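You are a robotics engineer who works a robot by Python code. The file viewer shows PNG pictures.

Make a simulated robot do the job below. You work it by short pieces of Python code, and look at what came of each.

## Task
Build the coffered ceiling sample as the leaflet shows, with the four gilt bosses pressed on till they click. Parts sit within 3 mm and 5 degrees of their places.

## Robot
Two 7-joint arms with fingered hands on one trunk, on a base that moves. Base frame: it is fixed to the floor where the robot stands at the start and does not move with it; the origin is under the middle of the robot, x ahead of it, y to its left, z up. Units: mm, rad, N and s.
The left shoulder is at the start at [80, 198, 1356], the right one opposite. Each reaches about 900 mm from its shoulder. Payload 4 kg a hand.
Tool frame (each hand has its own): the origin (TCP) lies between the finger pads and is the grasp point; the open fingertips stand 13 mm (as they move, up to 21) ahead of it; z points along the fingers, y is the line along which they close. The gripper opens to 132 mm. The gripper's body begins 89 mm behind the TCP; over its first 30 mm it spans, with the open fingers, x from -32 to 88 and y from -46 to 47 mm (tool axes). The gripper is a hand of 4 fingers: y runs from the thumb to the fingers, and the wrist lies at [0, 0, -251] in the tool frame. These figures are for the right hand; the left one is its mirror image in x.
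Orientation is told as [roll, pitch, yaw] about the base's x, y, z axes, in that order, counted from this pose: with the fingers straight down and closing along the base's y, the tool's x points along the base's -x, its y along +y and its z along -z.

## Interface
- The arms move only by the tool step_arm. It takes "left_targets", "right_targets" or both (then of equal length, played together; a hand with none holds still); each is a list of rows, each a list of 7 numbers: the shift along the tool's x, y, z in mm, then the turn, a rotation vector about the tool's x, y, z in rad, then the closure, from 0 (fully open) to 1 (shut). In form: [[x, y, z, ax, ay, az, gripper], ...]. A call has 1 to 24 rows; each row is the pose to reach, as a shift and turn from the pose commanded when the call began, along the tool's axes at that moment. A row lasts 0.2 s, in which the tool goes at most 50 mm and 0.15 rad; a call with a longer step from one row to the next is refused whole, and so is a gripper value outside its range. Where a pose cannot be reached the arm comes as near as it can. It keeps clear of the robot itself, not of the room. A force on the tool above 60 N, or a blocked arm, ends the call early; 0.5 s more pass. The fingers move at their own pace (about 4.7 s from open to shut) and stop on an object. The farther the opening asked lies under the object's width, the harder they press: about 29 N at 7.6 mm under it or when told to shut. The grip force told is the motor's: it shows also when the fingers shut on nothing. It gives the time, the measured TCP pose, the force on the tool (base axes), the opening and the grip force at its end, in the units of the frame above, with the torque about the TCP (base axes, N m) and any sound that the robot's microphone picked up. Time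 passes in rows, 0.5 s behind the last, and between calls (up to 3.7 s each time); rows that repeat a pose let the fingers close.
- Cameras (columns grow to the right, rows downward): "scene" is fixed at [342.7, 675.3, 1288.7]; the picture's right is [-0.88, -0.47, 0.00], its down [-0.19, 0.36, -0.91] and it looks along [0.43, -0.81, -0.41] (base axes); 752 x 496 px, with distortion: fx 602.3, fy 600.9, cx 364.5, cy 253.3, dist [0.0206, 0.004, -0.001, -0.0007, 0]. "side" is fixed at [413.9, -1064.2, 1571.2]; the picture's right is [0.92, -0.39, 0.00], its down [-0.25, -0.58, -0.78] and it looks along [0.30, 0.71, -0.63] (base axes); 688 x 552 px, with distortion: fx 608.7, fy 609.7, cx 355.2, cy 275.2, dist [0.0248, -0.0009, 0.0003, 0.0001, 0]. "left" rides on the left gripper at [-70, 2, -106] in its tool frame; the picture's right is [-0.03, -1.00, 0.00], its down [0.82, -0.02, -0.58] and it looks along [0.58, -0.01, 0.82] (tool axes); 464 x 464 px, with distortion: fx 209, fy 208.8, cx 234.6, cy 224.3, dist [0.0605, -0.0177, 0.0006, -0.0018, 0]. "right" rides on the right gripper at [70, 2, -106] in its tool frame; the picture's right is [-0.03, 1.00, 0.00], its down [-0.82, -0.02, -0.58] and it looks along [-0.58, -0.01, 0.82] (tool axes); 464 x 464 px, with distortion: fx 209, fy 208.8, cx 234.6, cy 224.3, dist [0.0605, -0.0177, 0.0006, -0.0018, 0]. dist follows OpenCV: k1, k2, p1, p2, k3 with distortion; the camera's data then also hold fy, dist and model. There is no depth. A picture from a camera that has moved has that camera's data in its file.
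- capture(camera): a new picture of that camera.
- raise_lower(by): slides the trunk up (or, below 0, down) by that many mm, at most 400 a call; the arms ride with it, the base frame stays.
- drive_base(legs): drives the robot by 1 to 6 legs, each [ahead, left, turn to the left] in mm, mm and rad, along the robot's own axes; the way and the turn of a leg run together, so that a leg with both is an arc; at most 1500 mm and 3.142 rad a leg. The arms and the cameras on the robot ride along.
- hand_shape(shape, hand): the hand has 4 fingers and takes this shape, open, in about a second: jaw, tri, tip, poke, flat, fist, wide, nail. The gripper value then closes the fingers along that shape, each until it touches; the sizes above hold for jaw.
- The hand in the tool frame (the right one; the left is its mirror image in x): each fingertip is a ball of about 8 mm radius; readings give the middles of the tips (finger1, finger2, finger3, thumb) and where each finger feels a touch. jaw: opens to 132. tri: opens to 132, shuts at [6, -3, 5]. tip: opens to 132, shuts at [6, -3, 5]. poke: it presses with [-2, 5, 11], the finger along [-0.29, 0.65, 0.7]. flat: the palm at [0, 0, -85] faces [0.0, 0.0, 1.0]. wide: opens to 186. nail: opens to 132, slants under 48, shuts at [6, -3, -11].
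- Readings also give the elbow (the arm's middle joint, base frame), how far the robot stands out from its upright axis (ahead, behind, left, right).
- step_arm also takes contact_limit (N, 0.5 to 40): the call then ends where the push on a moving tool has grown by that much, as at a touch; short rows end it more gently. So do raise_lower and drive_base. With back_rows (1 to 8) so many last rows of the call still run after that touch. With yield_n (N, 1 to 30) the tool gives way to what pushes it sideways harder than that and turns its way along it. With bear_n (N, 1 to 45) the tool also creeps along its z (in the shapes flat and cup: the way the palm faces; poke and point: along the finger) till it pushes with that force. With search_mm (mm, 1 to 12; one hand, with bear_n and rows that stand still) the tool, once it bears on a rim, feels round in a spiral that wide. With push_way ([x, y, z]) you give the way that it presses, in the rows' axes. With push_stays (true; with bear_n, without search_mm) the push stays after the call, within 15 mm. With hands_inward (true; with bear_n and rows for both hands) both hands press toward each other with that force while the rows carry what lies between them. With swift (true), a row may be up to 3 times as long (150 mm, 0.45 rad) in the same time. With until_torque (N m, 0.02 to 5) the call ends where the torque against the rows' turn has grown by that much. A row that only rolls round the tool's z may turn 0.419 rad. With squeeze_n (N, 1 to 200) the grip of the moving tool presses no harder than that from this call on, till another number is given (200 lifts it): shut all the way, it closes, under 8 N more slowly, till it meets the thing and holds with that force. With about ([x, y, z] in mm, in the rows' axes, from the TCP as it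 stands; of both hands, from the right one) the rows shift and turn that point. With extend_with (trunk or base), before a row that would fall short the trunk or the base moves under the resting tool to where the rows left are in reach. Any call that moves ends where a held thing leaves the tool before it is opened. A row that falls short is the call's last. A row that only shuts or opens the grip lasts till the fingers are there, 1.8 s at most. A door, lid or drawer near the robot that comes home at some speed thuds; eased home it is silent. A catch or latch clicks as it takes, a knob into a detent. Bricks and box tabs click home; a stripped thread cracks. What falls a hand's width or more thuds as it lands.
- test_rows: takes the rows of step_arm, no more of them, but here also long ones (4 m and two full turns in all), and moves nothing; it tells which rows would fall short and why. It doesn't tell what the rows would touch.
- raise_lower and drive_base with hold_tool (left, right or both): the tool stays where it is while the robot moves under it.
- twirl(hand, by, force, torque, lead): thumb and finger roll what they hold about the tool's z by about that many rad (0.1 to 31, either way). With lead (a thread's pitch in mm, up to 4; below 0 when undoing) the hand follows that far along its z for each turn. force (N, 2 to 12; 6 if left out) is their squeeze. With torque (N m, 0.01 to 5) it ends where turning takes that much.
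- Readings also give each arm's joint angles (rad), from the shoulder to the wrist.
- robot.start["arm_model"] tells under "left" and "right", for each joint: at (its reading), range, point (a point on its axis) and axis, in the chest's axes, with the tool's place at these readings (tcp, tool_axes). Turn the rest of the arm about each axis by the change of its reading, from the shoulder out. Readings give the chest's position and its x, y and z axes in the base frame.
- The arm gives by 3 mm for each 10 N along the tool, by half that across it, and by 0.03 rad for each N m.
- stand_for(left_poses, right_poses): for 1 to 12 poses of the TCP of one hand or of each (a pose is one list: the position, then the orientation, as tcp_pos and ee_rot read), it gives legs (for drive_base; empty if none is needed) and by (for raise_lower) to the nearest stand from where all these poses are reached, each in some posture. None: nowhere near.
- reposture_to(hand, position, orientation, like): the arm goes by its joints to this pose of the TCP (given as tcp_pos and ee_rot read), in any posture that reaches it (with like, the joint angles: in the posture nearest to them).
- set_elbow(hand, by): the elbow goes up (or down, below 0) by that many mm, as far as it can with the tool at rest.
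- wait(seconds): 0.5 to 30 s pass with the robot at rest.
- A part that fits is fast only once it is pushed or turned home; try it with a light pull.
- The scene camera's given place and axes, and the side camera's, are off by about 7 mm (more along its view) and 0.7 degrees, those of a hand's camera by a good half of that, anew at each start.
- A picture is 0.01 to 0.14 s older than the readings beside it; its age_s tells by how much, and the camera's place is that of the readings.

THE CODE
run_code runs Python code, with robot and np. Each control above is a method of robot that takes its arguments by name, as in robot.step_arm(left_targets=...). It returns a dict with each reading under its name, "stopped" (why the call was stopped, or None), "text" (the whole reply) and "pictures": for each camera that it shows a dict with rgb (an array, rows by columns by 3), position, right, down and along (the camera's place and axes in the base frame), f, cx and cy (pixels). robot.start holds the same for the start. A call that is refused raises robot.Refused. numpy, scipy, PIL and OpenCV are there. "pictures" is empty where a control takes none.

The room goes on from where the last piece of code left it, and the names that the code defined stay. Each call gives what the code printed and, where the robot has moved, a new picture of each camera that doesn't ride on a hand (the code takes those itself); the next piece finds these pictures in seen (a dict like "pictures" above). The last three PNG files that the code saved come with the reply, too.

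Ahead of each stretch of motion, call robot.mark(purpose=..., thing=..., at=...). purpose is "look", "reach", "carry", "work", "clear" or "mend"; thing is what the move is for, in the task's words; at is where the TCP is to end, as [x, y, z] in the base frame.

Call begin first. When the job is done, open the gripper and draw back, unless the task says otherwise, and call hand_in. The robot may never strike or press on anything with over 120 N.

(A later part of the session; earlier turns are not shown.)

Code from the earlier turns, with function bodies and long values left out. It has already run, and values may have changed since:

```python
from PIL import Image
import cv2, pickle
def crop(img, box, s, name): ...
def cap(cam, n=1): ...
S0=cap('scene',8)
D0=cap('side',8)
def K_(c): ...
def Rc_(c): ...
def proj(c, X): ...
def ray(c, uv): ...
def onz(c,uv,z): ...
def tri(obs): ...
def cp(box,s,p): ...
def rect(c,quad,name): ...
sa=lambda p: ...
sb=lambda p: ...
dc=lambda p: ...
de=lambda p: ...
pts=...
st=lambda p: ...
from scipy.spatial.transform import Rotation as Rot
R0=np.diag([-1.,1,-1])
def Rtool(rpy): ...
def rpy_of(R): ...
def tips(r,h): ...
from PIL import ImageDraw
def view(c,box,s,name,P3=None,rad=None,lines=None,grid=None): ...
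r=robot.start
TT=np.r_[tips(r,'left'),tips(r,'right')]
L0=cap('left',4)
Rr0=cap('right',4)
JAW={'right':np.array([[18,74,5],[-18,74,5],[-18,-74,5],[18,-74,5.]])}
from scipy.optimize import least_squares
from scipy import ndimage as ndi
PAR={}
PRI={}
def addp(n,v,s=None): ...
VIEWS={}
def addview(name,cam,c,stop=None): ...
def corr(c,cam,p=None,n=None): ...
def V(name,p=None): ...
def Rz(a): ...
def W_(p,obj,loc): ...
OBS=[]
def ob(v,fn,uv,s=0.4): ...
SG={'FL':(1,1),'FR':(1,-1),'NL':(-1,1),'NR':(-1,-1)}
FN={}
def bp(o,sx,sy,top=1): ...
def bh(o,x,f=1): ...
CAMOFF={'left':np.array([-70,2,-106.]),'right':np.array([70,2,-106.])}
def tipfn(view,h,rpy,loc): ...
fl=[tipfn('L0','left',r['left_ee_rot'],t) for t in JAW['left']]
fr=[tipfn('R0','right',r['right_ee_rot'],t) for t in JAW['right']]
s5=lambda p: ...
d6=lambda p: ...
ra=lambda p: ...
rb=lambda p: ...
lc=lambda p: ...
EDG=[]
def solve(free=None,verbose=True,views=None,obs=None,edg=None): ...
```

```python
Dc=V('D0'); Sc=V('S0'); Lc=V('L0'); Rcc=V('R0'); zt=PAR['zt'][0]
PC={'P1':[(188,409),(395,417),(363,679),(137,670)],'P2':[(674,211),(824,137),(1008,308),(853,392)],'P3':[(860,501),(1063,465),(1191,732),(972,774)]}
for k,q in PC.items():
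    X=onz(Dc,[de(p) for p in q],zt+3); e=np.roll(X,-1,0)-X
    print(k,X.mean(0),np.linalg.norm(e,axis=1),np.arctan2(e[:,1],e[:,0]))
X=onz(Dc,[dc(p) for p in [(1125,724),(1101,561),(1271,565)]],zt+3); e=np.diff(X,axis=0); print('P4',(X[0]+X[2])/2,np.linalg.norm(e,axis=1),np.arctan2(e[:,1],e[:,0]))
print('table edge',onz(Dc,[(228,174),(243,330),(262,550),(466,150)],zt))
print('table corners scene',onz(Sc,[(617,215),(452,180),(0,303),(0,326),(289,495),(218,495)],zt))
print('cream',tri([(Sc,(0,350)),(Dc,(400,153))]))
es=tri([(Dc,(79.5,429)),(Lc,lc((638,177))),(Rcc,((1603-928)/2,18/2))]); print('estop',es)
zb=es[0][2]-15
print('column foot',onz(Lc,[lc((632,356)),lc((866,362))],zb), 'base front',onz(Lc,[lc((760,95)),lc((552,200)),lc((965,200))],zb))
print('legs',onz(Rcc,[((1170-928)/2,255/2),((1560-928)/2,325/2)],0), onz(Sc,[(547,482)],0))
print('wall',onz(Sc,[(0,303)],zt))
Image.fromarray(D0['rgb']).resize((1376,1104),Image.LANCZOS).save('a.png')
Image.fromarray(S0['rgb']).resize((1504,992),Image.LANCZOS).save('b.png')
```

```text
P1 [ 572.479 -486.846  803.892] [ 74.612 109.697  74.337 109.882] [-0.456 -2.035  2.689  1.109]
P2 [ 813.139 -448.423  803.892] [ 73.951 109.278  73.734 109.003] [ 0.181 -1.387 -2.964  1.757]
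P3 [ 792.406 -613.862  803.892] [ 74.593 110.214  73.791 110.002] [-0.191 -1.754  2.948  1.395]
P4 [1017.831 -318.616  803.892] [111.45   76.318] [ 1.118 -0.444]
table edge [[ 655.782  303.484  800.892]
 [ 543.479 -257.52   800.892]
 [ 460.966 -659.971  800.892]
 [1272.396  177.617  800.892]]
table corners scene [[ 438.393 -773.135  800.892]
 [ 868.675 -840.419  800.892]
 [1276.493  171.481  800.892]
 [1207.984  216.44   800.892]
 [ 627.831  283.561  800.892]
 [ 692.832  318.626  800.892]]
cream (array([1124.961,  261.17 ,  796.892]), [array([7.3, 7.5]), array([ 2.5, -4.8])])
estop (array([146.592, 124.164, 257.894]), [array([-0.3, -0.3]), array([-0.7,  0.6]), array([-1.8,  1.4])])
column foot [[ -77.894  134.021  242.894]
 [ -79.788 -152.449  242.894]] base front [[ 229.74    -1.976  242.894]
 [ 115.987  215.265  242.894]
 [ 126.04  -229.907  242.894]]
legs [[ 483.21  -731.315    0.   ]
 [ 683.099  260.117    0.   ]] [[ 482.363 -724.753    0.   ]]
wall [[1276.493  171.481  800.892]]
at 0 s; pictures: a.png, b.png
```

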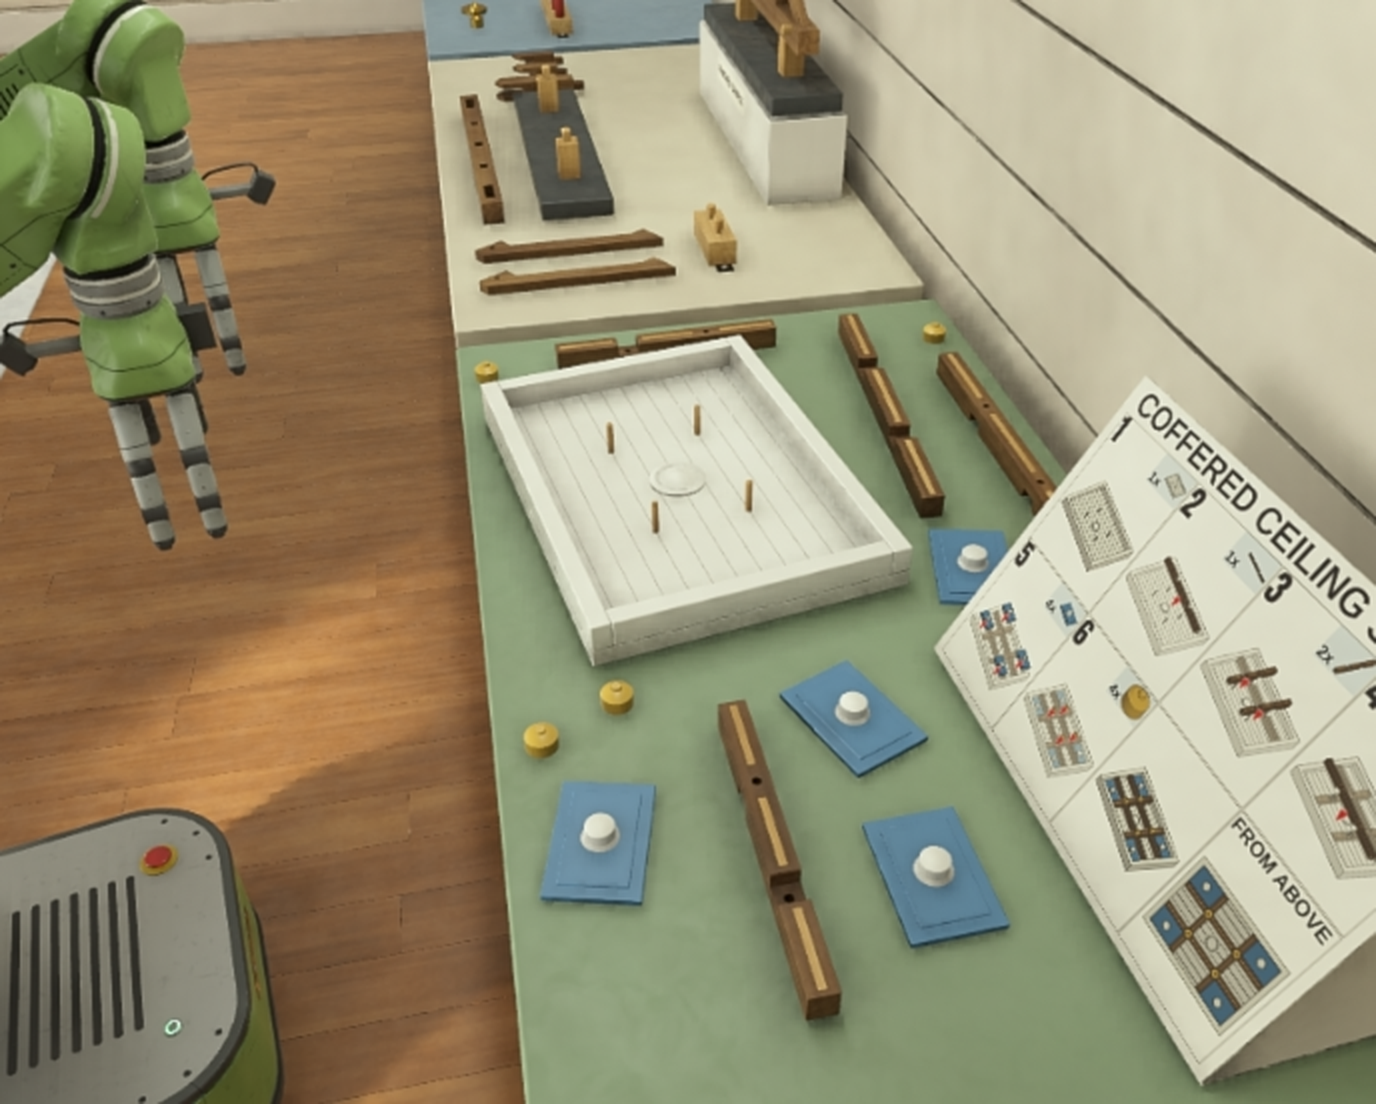

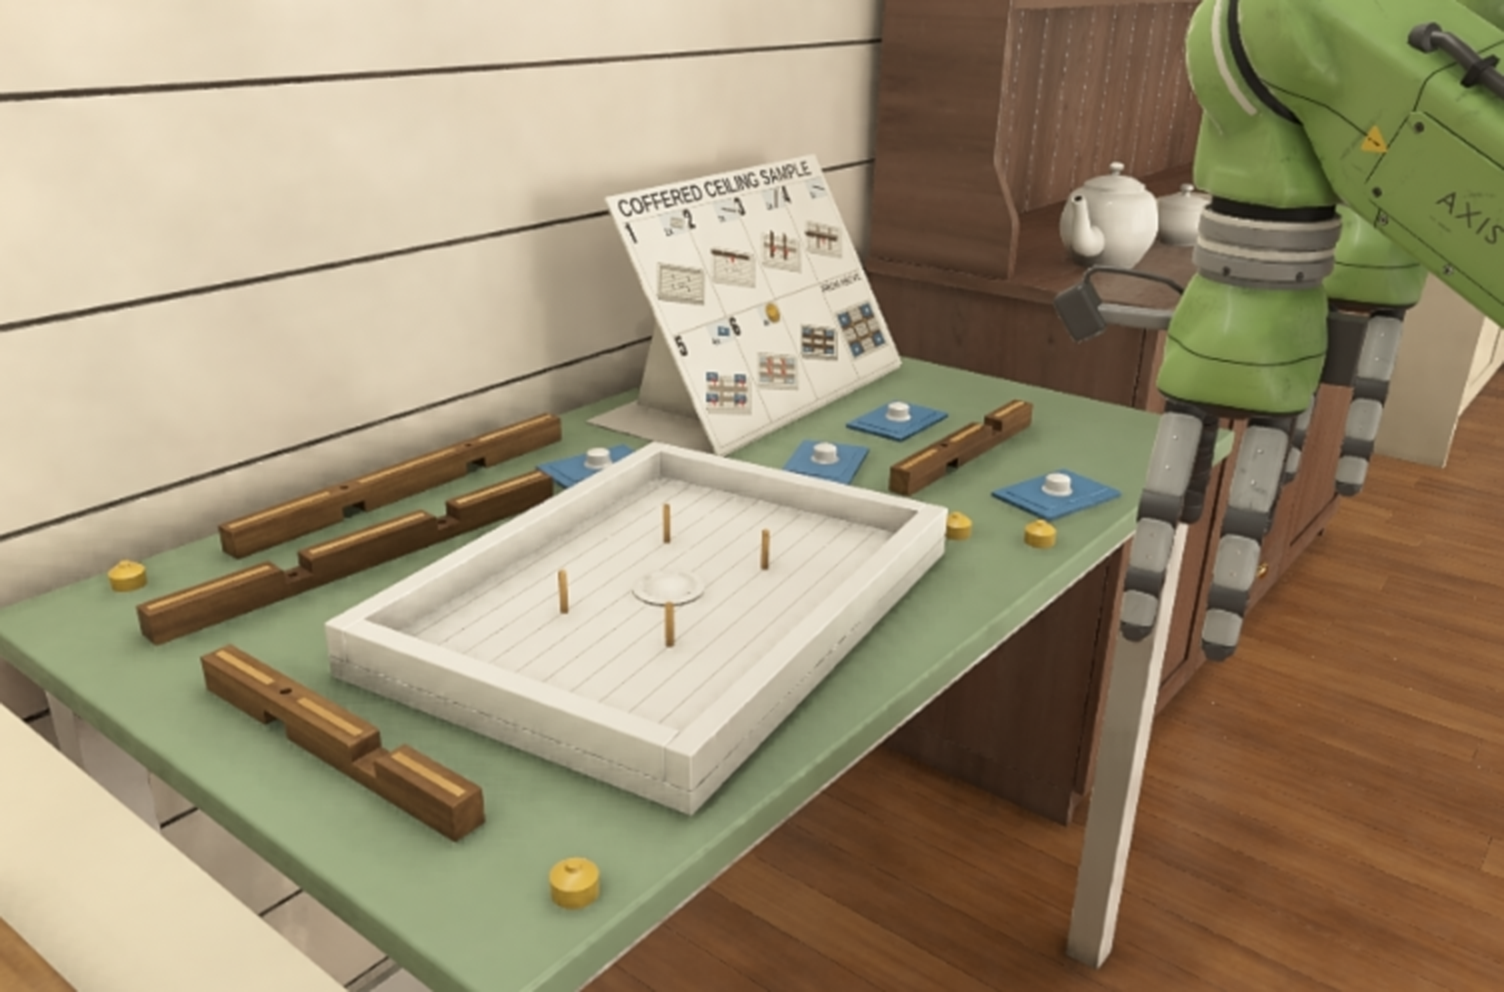

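```python
AM=robot.start['arm_model']
def rodr(a,t):
    K=np.array([[0,-a[2],a[1]],[a[2],0,-a[0]],[-a[1],a[0],0]]); return np.eye(3)+np.sin(t)*K+(1-np.cos(t))*K@K
AX={h:[np.array(a)/np.linalg.norm(a) for a in AM[h]['axis']] for h in AM}
def fk(h,q,allp=False):
    m=AM[h]; R=np.eye(3); t=np.zeros(3); ps=[]; axs=[]
    for i in range(7):
        p=np.array(m['point'][i]); ps.append(R@p+t); axs.append(R@AX[h][i]); Ri=rodr(AX[h][i],q[i]-m['at'][i])
        t=R@(p-Ri@p)+t; R=R@Ri
    T=R@np.array(m['tcp'])+t; Rt=R@np.array(m['tool_axes']).T
    return (T,Rt,np.array(ps),np.array(axs)) if allp else (T,Rt)
def ik(h,T,Rt,q0,it=80,marg=0.02):
    lo,hi=np.array(AM[h]['range']).T; lo=lo+marg; hi=hi-marg; q=np.clip(np.array(q0,float),lo,hi)
    for k in range(it):
        t,R,ps,axs=fk(h,q,True); e=np.r_[(T-t)/300,Rot.from_matrix(Rt@R.T).as_rotvec()]
        if np.linalg.norm(e)<1e-4: break
        J=np.r_[np.cross(axs,t-ps).T/300,axs.T]; act=np.ones(7)
        for _ in range(3):
            Ja=J*act; dq=Ja.T@np.linalg.solve(Ja@Ja.T+1e-3*np.eye(6),e)
            bad=((q<=lo+1e-9)&(dq<0))|((q>=hi-1e-9)&(dq>0))
            if not bad.any(): break
            act[bad]=0
        dq*=min(1,0.3/np.abs(dq).max()) if np.abs(dq).max()>0 else 1; q=np.clip(q+dq,lo,hi)
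    return q,np.linalg.norm(e)
for dz in (350,400,450,500,550,600):
    ok=[]; q=np.array(AM['right']['at'])
    for rr in range(60,680,20):
        q2,e=ik('right',np.array([78.6+rr,-197.2,-dz]),Rtool([0,0,0]),AM['right']['at'])
        if e<2e-3: ok.append((rr,q2))
    print(dz,ok[0][0],ok[-1][0],ok[0][1].round(2),ok[len(ok)//2][1].round(2),ok[-1][1].round(2))
for h in ('left','right'):
    for yaw in (-1,0,1):
        print(h,yaw,ik(h,np.array([500,197*(1 if h=='left' else -1),-480]),Rtool([0,0,yaw]),AM[h]['at']))
# wall lines: depth/height in the table frame
TO=np.array([547.,-235,0]); TY=-0.199; TRm=Rz(TY)
tf=lambda X:(np.array(X)-TO)@TRm
def wl(c,uvs):
    o=tf(c['position']); out=[]
    for d in ray(c,uvs)@TRm: out.append([round(o[2]+d[2]/d[0]*(D-o[0]),1) for D in (640,660,680,700,740)])
    return out
print(wl(Sc,[(0,48),(440,20.5),(0,163.5),(436,80.5),(0,269),(300,191)]))
print(wl(Dc,[(507,0),(687,93.5),(418,0),(687,231)]))
for k in ('A','B','S1','S2','tray','bFL','bNL','bR1','bR2','P1','P2','P3','P4'): print(k,tf([*PAR[k][:2],0]))
```

```text
350 240 640 [-0.   -1.13  1.57  1.61  1.88  2.82  0.31] [-0.   -0.11  1.26  0.88  1.94  2.76  0.37] [ 0.    1.42 -0.21  0.33  2.55  1.86  0.98]
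400 100 620 [-0.   -1.03  0.55  2.51  1.95  2.75  0.38] [-0.   -0.48  1.28  1.2   2.04  2.65  0.47] [0.   1.05 0.1  0.43 2.52 1.93 0.95]
450 60 600 [-0.   -1.12  0.32  2.55  2.38  2.17  0.81] [-0.   -0.47  1.02  1.38  2.15  2.51  0.58] [0.   0.9  0.16 0.48 2.54 1.87 0.97]
500 60 580 [-0.   -1.09  0.27  2.41  2.51  1.94  0.94] [-0.   -0.45  0.79  1.51  2.27  2.34  0.7 ] [-0.    0.81  0.15  0.51  2.59  1.77  1.02]
550 60 560 [-0.   -1.03  0.22  2.26  2.6   1.76  1.03] [-0.   -0.38  0.61  1.49  2.4   2.14  0.83] [-0.    0.77  0.09  0.51  2.65  1.64  1.08]
600 60 540 [-0.   -0.95  0.17  2.11  2.67  1.59  1.1 ] [-0.   -0.36  0.46  1.49  2.51  1.95  0.94] [-0.    0.82 -0.04  0.43  2.73  1.43  1.16]
left -1 (array([-0.05 , -0.267,  1.638,  0.055,  2.586,  1.698, -2.982]), np.float64(0.08361751555798265))
left 0 (array([-0.002, -0.123,  0.838,  1.107,  2.301,  2.299, -2.409]), np.float64(8.985603052110633e-05))
left 1 (array([-0.002,  0.014,  0.533,  1.349,  2.205,  2.436, -1.505]), np.float64(3.786924634778308e-05))
right -1 (array([-0.   ,  0.059,  0.437,  1.417,  2.179,  2.471,  1.609]), np.float64(1.7373429565433816e-05))
right 0 (array([-0.001, -0.102,  0.787,  1.15 ,  2.285,  2.323,  0.715]), np.float64(1.5150370171887882e-05))
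right 1 (array([-0.   , -0.213,  1.061,  0.901,  2.378,  2.18 , -0.193]), np.float64(1.0763749902991808e-06))
[[np.float64(1192.5), np.float64(1190.5), np.float64(1188.6), np.float64(1186.6), np.float64(1182.7)], [np.float64(1188.1), np.float64(1186.0), np.float64(1184.0), np.float64(1181.9), np.float64(1177.8)], [np.float64(1024.6), np.float64(1019.4), np.float64(1014.1), np.float64(1008.9), np.float64(998.4)], [np.float64(1020.5), np.float64(1015.1), np.float64(1009.8), np.float64(1004.5), np.float64(993.8)], [np.float64(856.1), np.float64(847.5), np.float64(838.9), np.float64(830.4), np.float64(813.3)], [np.float64(819.0), np.float64(809.7), np.float64(800.4), np.float64(791.1), np.float64(772.5)]]
[[np.float64(1199.5), np.float64(1187.2), np.float64(1174.9), np.float64(1162.7), np.float64(1138.1)], [np.float64(1236.4), np.float64(1225.4), np.float64(1214.3), np.float64(1203.2), np.float64(1181.1)], [np.float64(1034.6), np.float64(1016.8), np.float64(999.1), np.float64(981.3), np.float64(945.8)], [np.float64(1073.3), np.float64(1056.9), np.float64(1040.4), np.float64(1023.9), np.float64(990.9)]]
A [478.867 294.689   0.   ]
B [582.763 174.719   0.   ]
S1 [257.567 482.502   0.   ]
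S2 [ 201.349 -279.126    0.   ]
tray [215.891 190.295   0.   ]
bFL [597.385 454.627   0.   ]
bNL [ 33.069 473.657   0.   ]
bR1 [109.04 -96.4    0.  ]
bR2 [  40.657 -131.738    0.   ]
P1 [  75.163 -240.064    0.   ]
P2 [ 302.744 -156.298    0.   ]
P3 [ 315.769 -321.901    0.   ]
P4 [477.05   12.999   0.   ]
at 0 s; pictures: none, as the robot has not moved
```

```python
def wrap(a): return (a+np.pi)%(2*np.pi)-np.pi
LAST=robot.start
def brief(r,hs=('left','right')):
    global LAST; LAST=r
    print('t',r['time_s'],'stopped:',r['stopped'])
    for h in hs: print(' ',h,r[h+'_tcp_pos'],r[h+'_ee_rot'],'F',r[h+'_wrist_force'],'T',r[h+'_wrist_torque'],'w',r[h+'_gripper_width'],'gf',r[h+'_gripper_force'])
    for k in r:
        if k not in robot.start: print('  ',k,r[k])
goal=TO+TRm@np.array([-50,110,0]); print(goal)
th=TY; 
# arc: body-frame way v with turn th gives displacement M v
M=np.array([[np.sin(th),-(1-np.cos(th))],[1-np.cos(th),np.sin(th)]])/th
v=np.linalg.solve(M,goal[:2]); print(v)
robot.mark(purpose='reach',thing='long beam with the notches up',at=[1075,-41,817])
r1=robot.drive_base(legs=[[float(v[0]),float(v[1]),th]]); print(r1['text'])
if r1['stopped'] is None:
    r1=robot.raise_lower(by=-60); brief(r1); print(r1['robot x, y, heading'],r1['chest position'])
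L1=cap('left',4); R1=cap('right',4)
Image.fromarray(np.hstack([L1['rgb'],R1['rgb']])).resize((1856,928),Image.LANCZOS).save('c.png')
```

```text
[ 519.733 -117.286    0.   ]
[529.686 -65.186]
time_s: 4.0
left_tcp_pos: [911.8, -138.5, 1013.3]
left_ee_rot: [0.0, 0.001, -0.198]
left_wrist_force: [0.3, -0.3, 1.0]
left_wrist_torque: [-0.01, 0.04, 0.01]
left_gripper_width: 132.1
left_gripper_force: 0.1
left_shape: jaw
left_fingertips: [[-18.1, 74.3, 5.2], [17.9, 74.0, 5.2], [18.6, -74.7, 4.9], [-18.3, -73.9, 4.8]]
left_joint angles: [-0.433, -0.695, 1.616, 1.136, 1.855, 2.852, -2.423]
left_elbow: [680.1, 31.4, 1154.2]
right_tcp_pos: [822.6, -364.2, 1012.9]
right_ee_rot: [0.0, 0.001, -0.199]
right_wrist_force: [0.5, 0.0, -0.4]
right_wrist_torque: [-0.03, -0.02, -0.01]
right_gripper_width: 131.9
right_gripper_force: 0.0
right_shape: jaw
right_fingertips: [[18.1, 74.3, 4.6], [-17.9, 73.2, 4.8], [-18.1, -74.0, 4.8], [18.4, -74.6, 4.9]]
right_joint angles: [-0.058, -1.07, 1.658, 1.463, 1.88, 2.826, 0.367]
right_elbow: [539.2, -323.4, 1156.0]
trunk travel left (down, up): [-766.0, 74.0]
robot x, y, heading: [523.3, -117.2, -0.201]
stands out: [480.0, 275.0, 317.0, 275.0]
chest position: [525.3, -119.1, 1356.7]
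chest axes: [[0.9803, -0.1973, -0.0015], [0.1973, 0.9803, 0.0004], [0.0014, -0.0007, 1.0]]
t 5.3 stopped: None
  left [910.7, -138.2, 952.9] [0.0, 0.001, -0.198] F [0.3, 0.0, 0.0] T [-0.03, -0.01, -0.03] w 132.1 gf 0.0
  right [823.5, -364.1, 954.2] [0.0, 0.001, -0.199] F [-0.5, -0.8, -0.2] T [-0.01, 0.03, -0.02] w 131.9 gf 0.0
[523.3, -117.2, -0.201] [523.3, -118.0, 1299.4]
at 5 s; pictures: scene, side, c.png
```

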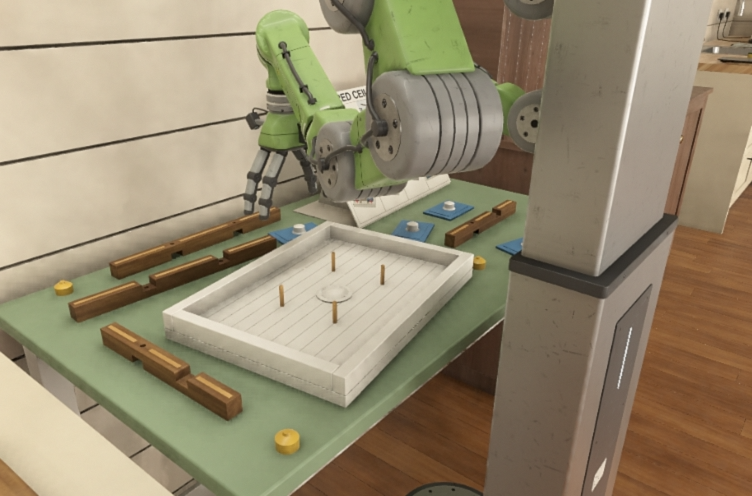

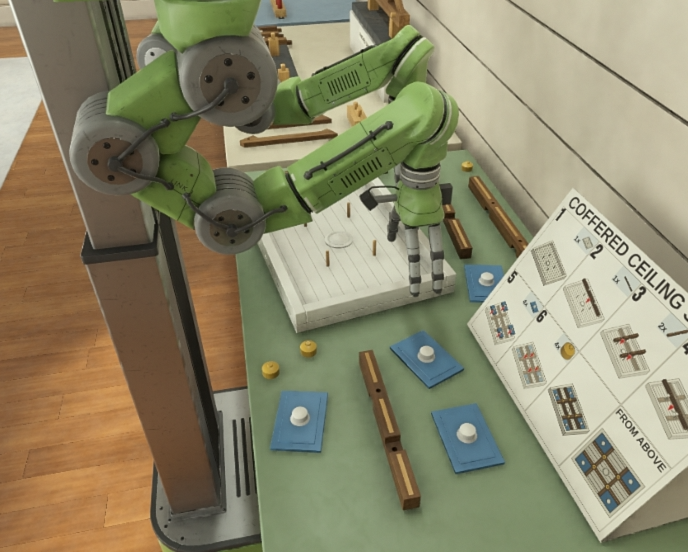

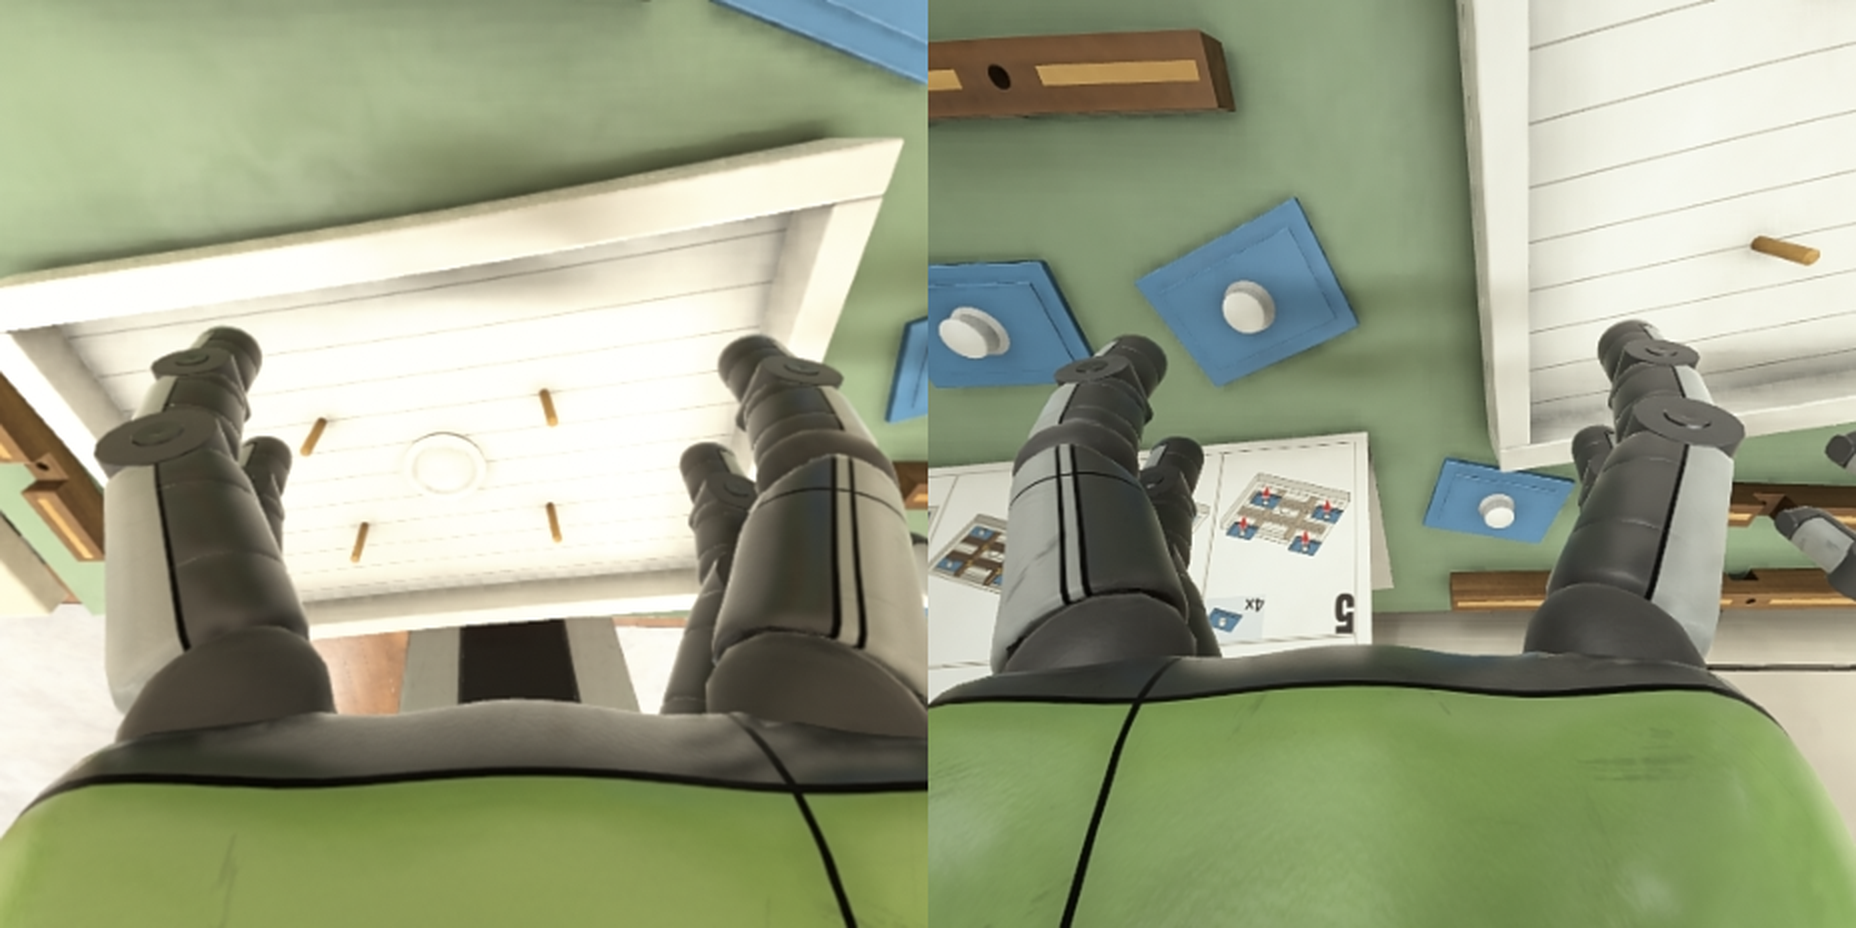

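```python
def handview(name,h,c,r):
    # average the two independent position readings (camera's and TCP's)
    c=dict(c); Rt=Rtool(r[h+'_ee_rot'])
    p2=np.array(r[h+'_tcp_pos'])+Rt@CAMOFF[h]
    print(name,'cam-tcp diff (tool axes)',((c['position']-p2)@Rt).round(2))
    c['position']=(c['position']+p2)/2; c['tcp']=c['position']-Rt@CAMOFF[h]; c['Rt']=Rt; c['tips']=np.array(r[h+'_fingertips'])
    addview(name,h,c,name); return c
def tcp_of(name,p=None):
    p=PAR if p is None else p; c=VIEWS[name][1]; n=p['n_'+name]; h=VIEWS[name][0]
    Rt=Rot.from_rotvec(n[3:]).as_matrix()@c['Rt']
    return c['position']+n[:3]-Rt@CAMOFF[h],Rt
handview('L1','left',L1,r1); handview('R1','right',R1,r1)
addview('S1v','scene',cap('scene',6)); addview('D1v','side',cap('side',6))
l2=lambda p:cp((0,0),2,p); r2=lambda p:cp((0,0),2,(p[0]-928,p[1]))
for k,y in dict(P1=1.108,P2=1.755,P3=1.39,P4=1.12).items(): PAR[k][2]=y; PRI[k][0][2]=y
addp('pdim',[55,37,3.5],np.array([5,5,1.]))
def pc(o,a,b): return lambda p:W_(p,o,[a*p['pdim'][0],b*p['pdim'][1],p['pdim'][2]])
for k,q in PC.items():
    for (a,b),uv in zip([(1,1),(1,-1),(-1,-1),(-1,1)],q): ob('D0',pc(k,a,b),de(uv))
for (a,b),uv in zip([(-1,1),(1,1),(1,-1)],[(1125,724),(1101,561),(1271,565)]): ob('D0',pc('P4',a,b),dc(uv))
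for k,uv in dict(dFL=(307,451),dFLb=(322,422),dFR=(551,422),dFRb=(545,393),dNL=(356,559),dNLb=(364,525),dNR=(556,539),dNRb=(551,506),trayFR=(904,138),inFR=(835,204),inFL=(59,324)).items(): ob('L1',FN[k],l2(uv),.6)
for k,uv in dict(dNR=(1811,257),dNRb=(1757,243),S2_hd=(999,77),S2_e1a=(1217,107),S2_e1b=(1201,30),trayFR=(1501,472),inFR=(1532,445),P2=(1244,307),P4=(1498,517),P3=(961,338),B_h2=(1750,601)).items(): ob('R1',FN[k],r2(uv),.6)
for (a,b),uv in zip([(1,1),(1,-1),(-1,-1),(-1,1)],[(1295,198),(1359,325),(1219,386),(1136,283)]): ob('R1',pc('P2',a,b),r2(uv),.6)
for (a,b),uv in zip([(1,1),(1,-1),(-1,-1),(-1,1)],[(1576,480),(1542,543),(1423,524),(1447,460)]): ob('R1',pc('P4',a,b),r2(uv),.6)
_=solve()
def tipsW(name):
    t,Rt=tcp_of(name); return t+VIEWS[name][1]['tips']@Rt.T
TT=np.r_[tipsW('L1'),tipsW('R1')]
view(V('S1v'),(220,130,340,230),10,'a.png',TT,8); view(V('D1v'),(370,200,470,310),10,'b.png',TT,8)
```

```text
L1 cam-tcp diff (tool axes) [ 1.11 -1.21 -0.07]
R1 cam-tcp diff (tool axes) [-0.76 -0.64 -0.13]
c_scene [ 4.776 -7.96   2.855 -4.194  1.064 -9.987] +- [1.728 1.134 1.628 1.038 1.644 0.967]
c_side [-2.156  4.058  6.759  4.288  7.293  2.304] +- [2.279 1.557 2.139 1.284 1.893 1.352]
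c_left [ -1.245   3.958  -1.075   6.273 -28.906  -2.677] +- [1.211 0.869 0.833 4.135 5.583 2.9  ]
c_right [  2.185   8.677 -11.292   6.292  12.174   6.847] +- [0.932 0.963 1.033 2.935 2.455 2.26 ]
n_L0 [ 0.363  0.187 -0.96  -0.064 -0.271  0.097] +- [0.622 0.675 0.75  1.194 1.204 1.188]
n_R0 [-0.048 -0.421 -0.204 -2.1   -1.574 -0.694] +- [0.587 0.682 0.615 1.763 1.426 1.168]
zt [798.519] +- [0.959]
tray [797.44  -89.646  -0.04 ] +- [0.704 0.887 0.002]
tdim [158.633 217.709 138.764 198.227  18.33   45.652  54.349] +- [0.358 0.48  0.353 0.485 0.555 0.528 0.567]
dsp [49.998 75.001] +- [0.01 0.01]
bdim [ 11.703  25.88  197.257 136.961] +- [0.301 0.499 0.482 0.349]
A [1075.948  -38.372    1.298] +- [1.178 1.253 0.003]
B [1153.364 -176.086    1.369] +- [1.256 1.375 0.005]
S1 [896.393 189.6    -0.165] +- [1.158 1.154 0.004]
S2 [ 687.384 -546.625    1.382] +- [0.931 1.101 0.003]
kdim [19.831 19.149] +- [0.563 0.572]
bFL [1224.411   95.052   -0.   ] +- [   1.649    1.523 1000.   ]
bNL [673.879 225.775  -0.   ] +- [   1.044    1.179 1000.   ]
bR1 [ 634.345 -349.401   -0.   ] +- [   0.842    1.185 1000.   ]
bR2 [ 560.245 -370.923   -0.   ] +- [   0.829    1.104 1000.   ]
P1 [ 572.161 -483.376    1.107] +- [0.832 1.144 0.005]
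P2 [ 812.458 -445.043    1.759] +- [0.89  1.118 0.005]
P3 [ 791.673 -610.665    1.386] +- [1.079 1.296 0.005]
P4 [1019.465 -312.022    1.117] +- [1.181 1.336 0.008]
n_L1 [ 0.187  0.046  0.308  0.558 -0.489 -0.046] +- [0.637 0.653 0.655 1.23  1.211 1.178]
n_R1 [-0.423  0.272  0.774 15.511  1.545  0.634] +- [0.648 0.674 0.732 3.875 1.423 1.178]
pdim [54.997 37.421  1.793] +- [0.222 0.191 0.609]
D0 rms px 0.43; L0 rms px 0.96; L1 rms px 3.87; R0 rms px 1.67; R1 rms px 32.15; S0 rms px 0.53;
at 5 s; pictures: a.png, b.png
```

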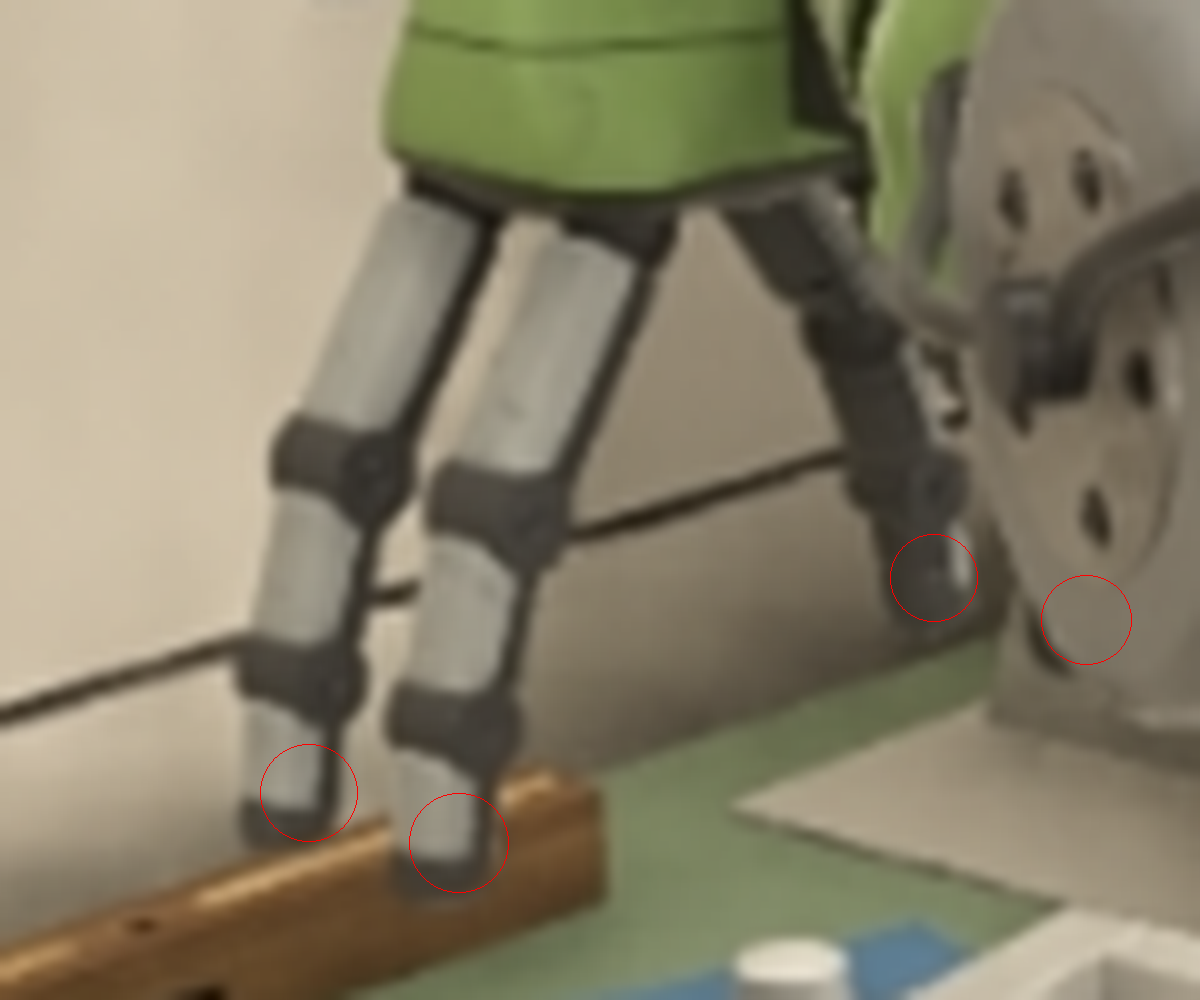

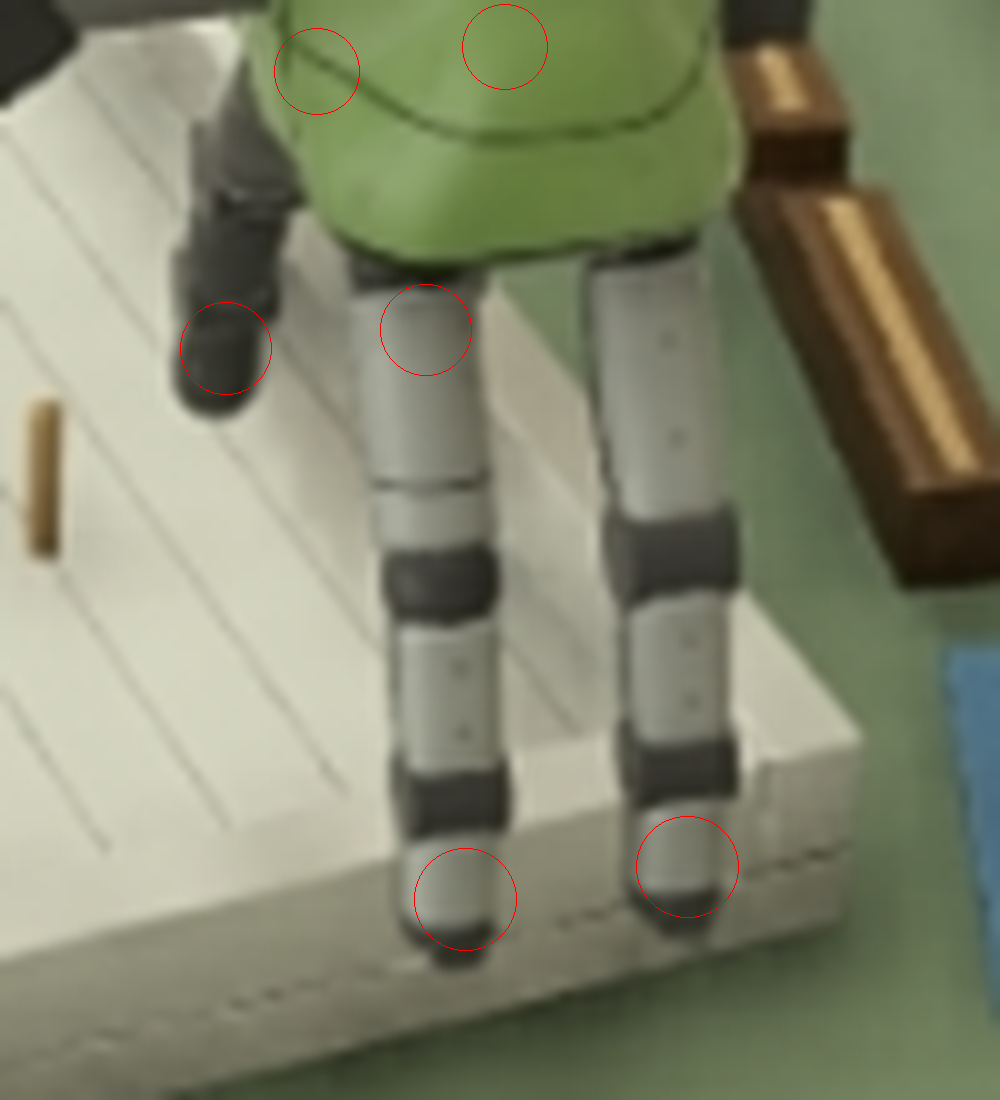

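```python
def resid(vs):
    for i,(v,fn,uv,s) in enumerate(OBS):
        if v in vs: print(i,v,fn(PAR).round(0),uv.round(1),(proj(V(v),fn(PAR))[0]-uv).round(1))
resid(['L1','R1'])
```

```text
122 L1 [850. -17. 853.] [153.2 225.2] [-0.3 -0.8]
123 L1 [850. -17. 817.] [160.8 210.8] [ 1.4 -1.4]
124 L1 [ 844. -167.  853.] [275.2 210.8] [0.6 0.1]
125 L1 [ 844. -167.  817.] [272.2 196.2] [-0.1  0.2]
126 L1 [750. -13. 853.] [177.8 279.2] [-0.3 -0.6]
127 L1 [750. -13. 817.] [181.8 262.2] [ 1.3 -1. ]
128 L1 [ 744. -163.  853.] [277.8 269.2] [0.8 1. ]
129 L1 [ 744. -163.  817.] [275.2 252.8] [-0.1  0.1]
130 L1 [ 947. -314.  844.] [451.8  68.8] [0.2 0.1]
131 L1 [ 928. -293.  844.] [417.2 101.8] [-0.9  0.1]
132 L1 [944. 103. 844.] [ 29.2 161.8] [-19.5   1.7]
133 R1 [ 744. -163.  853.] [441.2 128.2] [  26.2 -139.9]
134 R1 [ 744. -163.  817.] [414.2 121.2] [  16.5 -120.7]
135 R1 [ 697. -498.  824.] [35.2 38.2] [3.  0.1]
136 R1 [ 725. -414.  824.] [144.2  53.2] [0.8 0.8]
137 R1 [ 702. -410.  824.] [136.2  14.8] [0.5 2.4]
138 R1 [ 947. -314.  844.] [286.2 235.8] [-3.6 -0.6]
139 R1 [ 928. -293.  844.] [301.8 222.2] [-5.3 -0.9]
140 R1 [ 812. -445.  818.] [157.8 153.2] [0.3 3.1]
141 R1 [1019. -312.  818.] [284.8 258.2] [-0.6  0.1]
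142 R1 [ 792. -611.  818.] [ 16.2 168.8] [0.1 0.6]
143 R1 [1138. -250.  824.] [410.8 300.2] [-87.6  -1.3]
144 R1 [ 765. -398.  800.] [183.2  98.8] [0.3 1.1]
145 R1 [ 839. -384.  800.] [215.2 162.2] [-0.9 -0.4]
146 R1 [ 859. -492.  800.] [145.2 192.8] [-1.   0.2]
147 R1 [ 786. -506.  800.] [103.8 141.2] [0.3 0. ]
148 R1 [1010. -246.  800.] [323.8 239.8] [-3.5  0.6]
149 R1 [1077. -279.  800.] [306.8 271.2] [-4.4 -0.7]
150 R1 [1029. -378.  800.] [247.2 261.8] [-0.9  0.2]
151 R1 [ 962. -345.  800.] [259.2 229.8] [-1.  -0.4]
at 5 s; pictures: none, as the robot has not moved
```

```python
def refn(i,fn): OBS[i]=(OBS[i][0],fn,OBS[i][2],OBS[i][3])
refn(133,FN['dFR']); refn(134,FN['dFRb']); refn(143,FN['B_h1']); del OBS[132]
def tipf(name,i,loc=None):
    loc=VIEWS[name][1]['tips'][i] if loc is None else np.array(loc,float)
    def f(p):
        t,Rt=tcp_of(name,p); return t+Rt@loc
    return f
for i,uv in ((0,(288,803)),(1,(439,853)),(3,(929,586))): ob('S1v',tipf('L1',i),cp((220,130),10,uv),.8)
for i,uv in ((0,(217,371)),(3,(453,916)),(2,(680,883))): ob('D1v',tipf('R1',i),cp((370,200),10,uv),.8)
_=solve(verbose=False)
# ---- edge machinery
def beam_boxes(p,o):
    w,h=p['bdim'][:2]; L=p['bdim'][2 if o in 'AB' else 3]; s=75 if o in 'AB' else 50; n=w+0.7
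    up={'A':(1,1),'B':(0,0)}.get(o,(1,0))  # notch open upward at (-s, +s)
    B=[((-L,-w,0),(-s-n,w,h)),((-s+n,-w,0),(s-n,w,h)),((s+n,-w,0),(L,w,h))]
    for x,u in zip((-s,s),up): B.append(((x-n,-w,0 if u else h/2),(x+n,w,h/2 if u else h)))
    return B
def tray_boxes(p):
    ox,oy,ix,iy,f,t,_=p['tdim']
    return [((-ox,-oy,0),(ox,oy,f)),((-ox,-oy,0),(-ix,oy,t)),((ix,-oy,0),(ox,oy,t)),((-ox,-oy,0),(ox,-iy,t)),((-ox,iy,0),(ox,oy,t))]
def panel_boxes(p): a,b,t=p['pdim']; return [((-a,-b,0),(a,b,t)),((-14,-14,0),(14,14,20))]
def boxes(p,o): return tray_boxes(p) if o=='tray' else panel_boxes(p) if o[0]=='P' else [((-15,-15,0),(15,15,20))] if o[0]=='b' else beam_boxes(p,o)
def flat(o): return lambda p:(np.array([p[o][0],p[o][1],p['zt'][0]]),Rz(p[o][2]))
POSE={o:flat(o) for o in ('tray','A','B','S1','S2','P1','P2','P3','P4','bFL','bNL','bR1','bR2')}
def beam_edges(p,o):
    w,h=p['bdim'][:2]; L=p['bdim'][2 if o in 'AB' else 3]; s=75 if o in 'AB' else 50; n=w+0.7; E=[]
    for x0,x1 in ((-L,-s-n),(-s+n,s-n),(s+n,L)):
        for sy in (-1,1):
            for z in (0,1): E.append(([(x0,sy*w,z*h),(x1,sy*w,z*h)],(0,sy,0),(0,0,2*z-1)))
    for sx in (-1,1):
        for z in (0,1): E.append(([(sx*L,-w,z*h),(sx*L,w,z*h)],(sx,0,0),(0,0,2*z-1)))
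        for sy in (-1,1): E.append(([(sx*L,sy*w,0),(sx*L,sy*w,h)],(sx,0,0),(0,sy,0)))
    return E
def box_edges(a,b,h,bottom=True):
    E=[]
    for s in (-1,1):
        for z in ((0,1) if bottom else (1,)):
            E.append(([(-a,s*b,z*h),(a,s*b,z*h)],(0,s,0),(0,0,2*z-1))); E.append(([(s*a,-b,z*h),(s*a,b,z*h)],(s,0,0),(0,0,2*z-1)))
        if h>10:
            for t in (-1,1): E.append(([(s*a,t*b,0),(s*a,t*b,h)],(s,0,0),(0,t,0)))
    return E
_ec={}
def edges(p,o):
    key=(o,(p['tdim'] if o=='tray' else p['pdim'] if o[0]=='P' else p['bdim']).tobytes())
    if key not in _ec:
        if len(_ec)>3000: _ec.clear()
        E=box_edges(p['tdim'][0],p['tdim'][1],p['tdim'][5]) if o=='tray' else box_edges(*p['pdim']) if o[0]=='P' else beam_edges(p,o)
        _ec[key]=[(np.array(a,float),np.array(b,float),np.array(c,float)) for a,b,c in E]
    return _ec[key]
def occluded(c,X,poses,grow=0.,skip=None):
    occ=np.zeros(len(X),bool)
    for o,f in poses.items():
        t,R=f(PAR); a=(c['position']-t)@R; d=(X-t)@R-a; d=np.where(np.abs(d)<1e-9,1e-9,d); g=-0.3 if o==skip else grow
        for lo,hi in boxes(PAR,o):
            t0=(np.array(lo)-g-a)/d; t1=(np.array(hi)+g-a)/d
            tn=np.minimum(t0,t1).max(1); tx=np.maximum(t0,t1).min(1); occ|=(tn<tx)&(tn<1)&(tx>0)
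    return occ
def samp(img,uv): return np.stack([ndi.map_coordinates(img[...,k],[uv[...,1],uv[...,0]],order=3,mode='nearest',prefilter=False) for k in range(3)],-1)
def spl(c):
    if 'spl' not in c: c['spl']=np.stack([ndi.spline_filter(np.asarray(c.get('f64',c['rgb']),float)[...,k],3,mode='nearest') for k in range(3)],-1)
    return c['spl']
def iscol(o,rgb):
    r_,g_,b_=rgb[...,0],rgb[...,1],rgb[...,2]
    if o=='tray': return (rgb.min(-1)>105)&(np.abs(r_-g_)<16)&(g_-b_<36)
    if o[0]=='P': return (b_>r_*1.3)&(b_>g_)
    return (r_>g_*1.2)&(r_>b_*1.7)
def find_edges(name,objs,poses=None,rng=2.5,mask=None,step=5,sig=0.5,replace=True):
    poses=dict(POSE) if poses is None else poses
    c=V(name); img=spl(VIEWS[name][1]); Hh,Ww=img.shape[:2]; out=[]
    for o in objs:
        t,R=poses[o](PAR)
        for j,(seg,n1,n2) in enumerate(edges(PAR,o)):
            a=(c['position']-t)@R-seg[0]; a/=np.linalg.norm(a); f1,f2=a@n1,a@n2
            if f1*f2>=0: continue       # silhouettes only
            X=t+np.linspace(seg[0],seg[1],400)@R.T
            X=X[(X-c['position'])@c['along']>0.5*np.linalg.norm(X-c['position'],axis=1)]
            if len(X)<5: continue
            uv=proj(c,X); s=np.r_[0,np.cumsum(np.linalg.norm(np.diff(uv,axis=0),axis=1))]
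            if s[-1]<7: continue
            ii=np.searchsorted(s,np.linspace(3,s[-1]-3,max(2,int(s[-1]/step)))); tg=np.gradient(uv,axis=0)[ii]; X=X[ii]; uv=uv[ii]
            nn=np.c_[-tg[:,1],tg[:,0]]; nn/=np.linalg.norm(nn,axis=1,keepdims=True)
            nn*=np.sign(((proj(c,X+R@(n1+n2)*.1)-uv)*nn).sum(1))[:,None]
            ok=(uv>4).all(1)&(uv[:,0]<Ww-5)&(uv[:,1]<Hh-5)&~occluded(c,X,poses,0.,o)
            if mask is not None: ok[ok]=~mask[uv[ok,1].round().astype(int),uv[ok,0].round().astype(int)]
            if ok.sum()<2: continue
            uv=uv[ok]; nn=nn[ok]; ds=np.arange(-rng-2.5,rng+2.51,0.1)
            pr=samp(img,uv[:,None]+nn[:,None]*ds[None,:,None]); g=np.linalg.norm(pr[:,10:]-pr[:,:-10],axis=2)[:,20:-20]; k=g.argmax(1); ar=np.arange(len(k))
            ins=pr[ar,k+25-17]; outs=pr[ar,k+25+20]
            good=(k>0)&(k<g.shape[1]-1)&(g[ar,k]>14)&iscol(o,ins)&~iscol(o,outs)&(outs.max(1)>95)
            if o=='tray': good&=(outs[:,1]>outs[:,0]+5)
            if good.sum()<2: continue
            q=(uv+nn*ds[k+25][:,None])[good]
            def fn(p,o=o,j=j,f=poses[o]):
                t,R=f(p); return t+edges(p,o)[j][0]@R.T
            fn.obj=o
            out.append((name,fn,q,sig*max(1,np.sqrt(len(q)/6))))
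    if replace: EDG[:]=[e for e in EDG if not(e[0]==name and getattr(e[1],'obj',None) in objs)]
    EDG.extend(out); return out
def show(name,objs=(),box=None,s=2,poses=None,file=None,P3=None,wire=True):
    poses=POSE if poses is None else poses; c=V(name); box=(0,0,c['rgb'].shape[1],c['rgb'].shape[0]) if box is None else box; Ls=[]
    for o in (objs if wire else ()):
        t,R=poses[o](PAR)
        for seg,n1,n2 in edges(PAR,o):
            a=(c['position']-t)@R-seg[0]
            if a@n1>0 or a@n2>0: Ls.append(t+seg@R.T)
    im=view(c,box,s,'/tmp/_v.jpg',P3=P3,lines=Ls); d=ImageDraw.Draw(im)
    for e in EDG:
        if e[0]==name:
            for u in (e[2]-np.array(box[:2])+.5)*s-.5: d.ellipse([u[0]-1.5,u[1]-1.5,u[0]+1.5,u[1]+1.5],fill=(0,0,255))
    if file: im.save(file)
    return im
def side_by(ims,file):
    Hh=max(i.height for i in ims); o=Image.new('RGB',(sum(i.width for i in ims),Hh)); x=0
    for i in ims: o.paste(i,(x,0)); x+=i.width
    o.save(file)
ALL=['tray','A','B','S1','S2','P1','P2','P3','P4']
mD=np.zeros((552,688),np.uint8); cv2.fillPoly(mD,[np.int32([(572,184),(463,323),(600,546),(688,520),(688,270)])],1); mD=mD>0
import time; t0=time.time()
for v in ('S0','D0','L1','R1'): find_edges(v,ALL,mask=mD if v=='D0' else None)
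_=solve(); print(time.time()-t0)
side_by([show('L1',ALL),show('R1',ALL)],'a.png'); show('S0',ALL,(40,180,600,470),3,file='b.png')
```

```text
c_scene [ 8.301 -5.667  7.351  1.274 -0.83  -8.936] +- [1.485 0.804 1.378 0.647 1.386 0.708]
c_side [7.082 2.573 1.644 3.313 0.545 2.435] +- [1.711 1.06  1.559 0.839 1.415 1.086]
c_left [-5.003  3.06  -1.092 -2.264 -6.744  6.881] +- [0.655 0.687 0.613 2.644 1.939 1.954]
c_right [  5.105   4.594  -7.946 -10.685  -1.959   5.777] +- [0.607 0.615 0.652 1.743 1.514 1.566]
n_L0 [ 0.24   0.084 -0.12  -0.106 -0.118  0.119] +- [0.592 0.658 0.583 1.195 1.194 1.187]
n_R0 [-0.412 -0.112 -0.254  0.835 -0.134  0.358] +- [0.584 0.619 0.575 1.13  1.084 1.058]
zt [801.62] +- [0.658]
tray [796.399 -91.971  -0.038] +- [0.561 0.638 0.002]
tdim [158.453 218.09  138.24  198.789  18.589  45.819  54.4  ] +- [0.241 0.317 0.31  0.414 0.317 0.236 0.314]
dsp [49.999 74.999] +- [0.01 0.01]
bdim [ 12.003  24.999 197.493 137.824] +- [0.084 0.189 0.346 0.244]
A [1074.255  -41.52     1.303] +- [0.86  0.902 0.002]
B [1151.988 -179.373    1.373] +- [0.903 0.966 0.002]
S1 [894.389 186.766  -0.172] +- [0.894 0.847 0.002]
S2 [ 689.854 -549.934    1.38 ] +- [0.744 0.745 0.002]
kdim [18.997 19.28 ] +- [0.39  0.361]
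bFL [1222.387   92.056    0.   ] +- [   1.45     1.326 1000.   ]
bNL [672.832 222.214   0.   ] +- [   0.912    1.011 1000.   ]
bR1 [ 635.228 -352.457    0.   ] +- [   0.756    0.997 1000.   ]
bR2 [ 561.232 -373.568   -0.   ] +- [   0.751    1.006 1000.   ]
P1 [ 572.918 -487.309    1.108] +- [0.701 0.752 0.005]
P2 [ 813.65  -449.201    1.757] +- [0.684 0.716 0.003]
P3 [ 793.266 -614.953    1.389] +- [0.844 0.849 0.004]
P4 [1018.379 -317.716    1.129] +- [0.772 0.819 0.004]
n_L1 [ 0.186  0.062  1.303  0.07   0.195 -0.5  ] +- [0.594 0.6   0.723 1.163 1.169 1.202]
n_R1 [-0.052  0.166 -0.672 -0.634  0.216 -0.615] +- [0.57  0.584 0.6   1.102 1.084 1.092]
pdim [54.56  37.153  3.348] +- [0.15  0.108 0.256]
D0 rms px 0.37; D1v rms px 0.46; L0 rms px 0.72; L1 rms px 0.32; R0 rms px 0.68; R1 rms px 0.47; S0 rms px 0.56; S1v rms px 0.45; 
5.199228763580322
at 5 s; pictures: a.png, b.png
```

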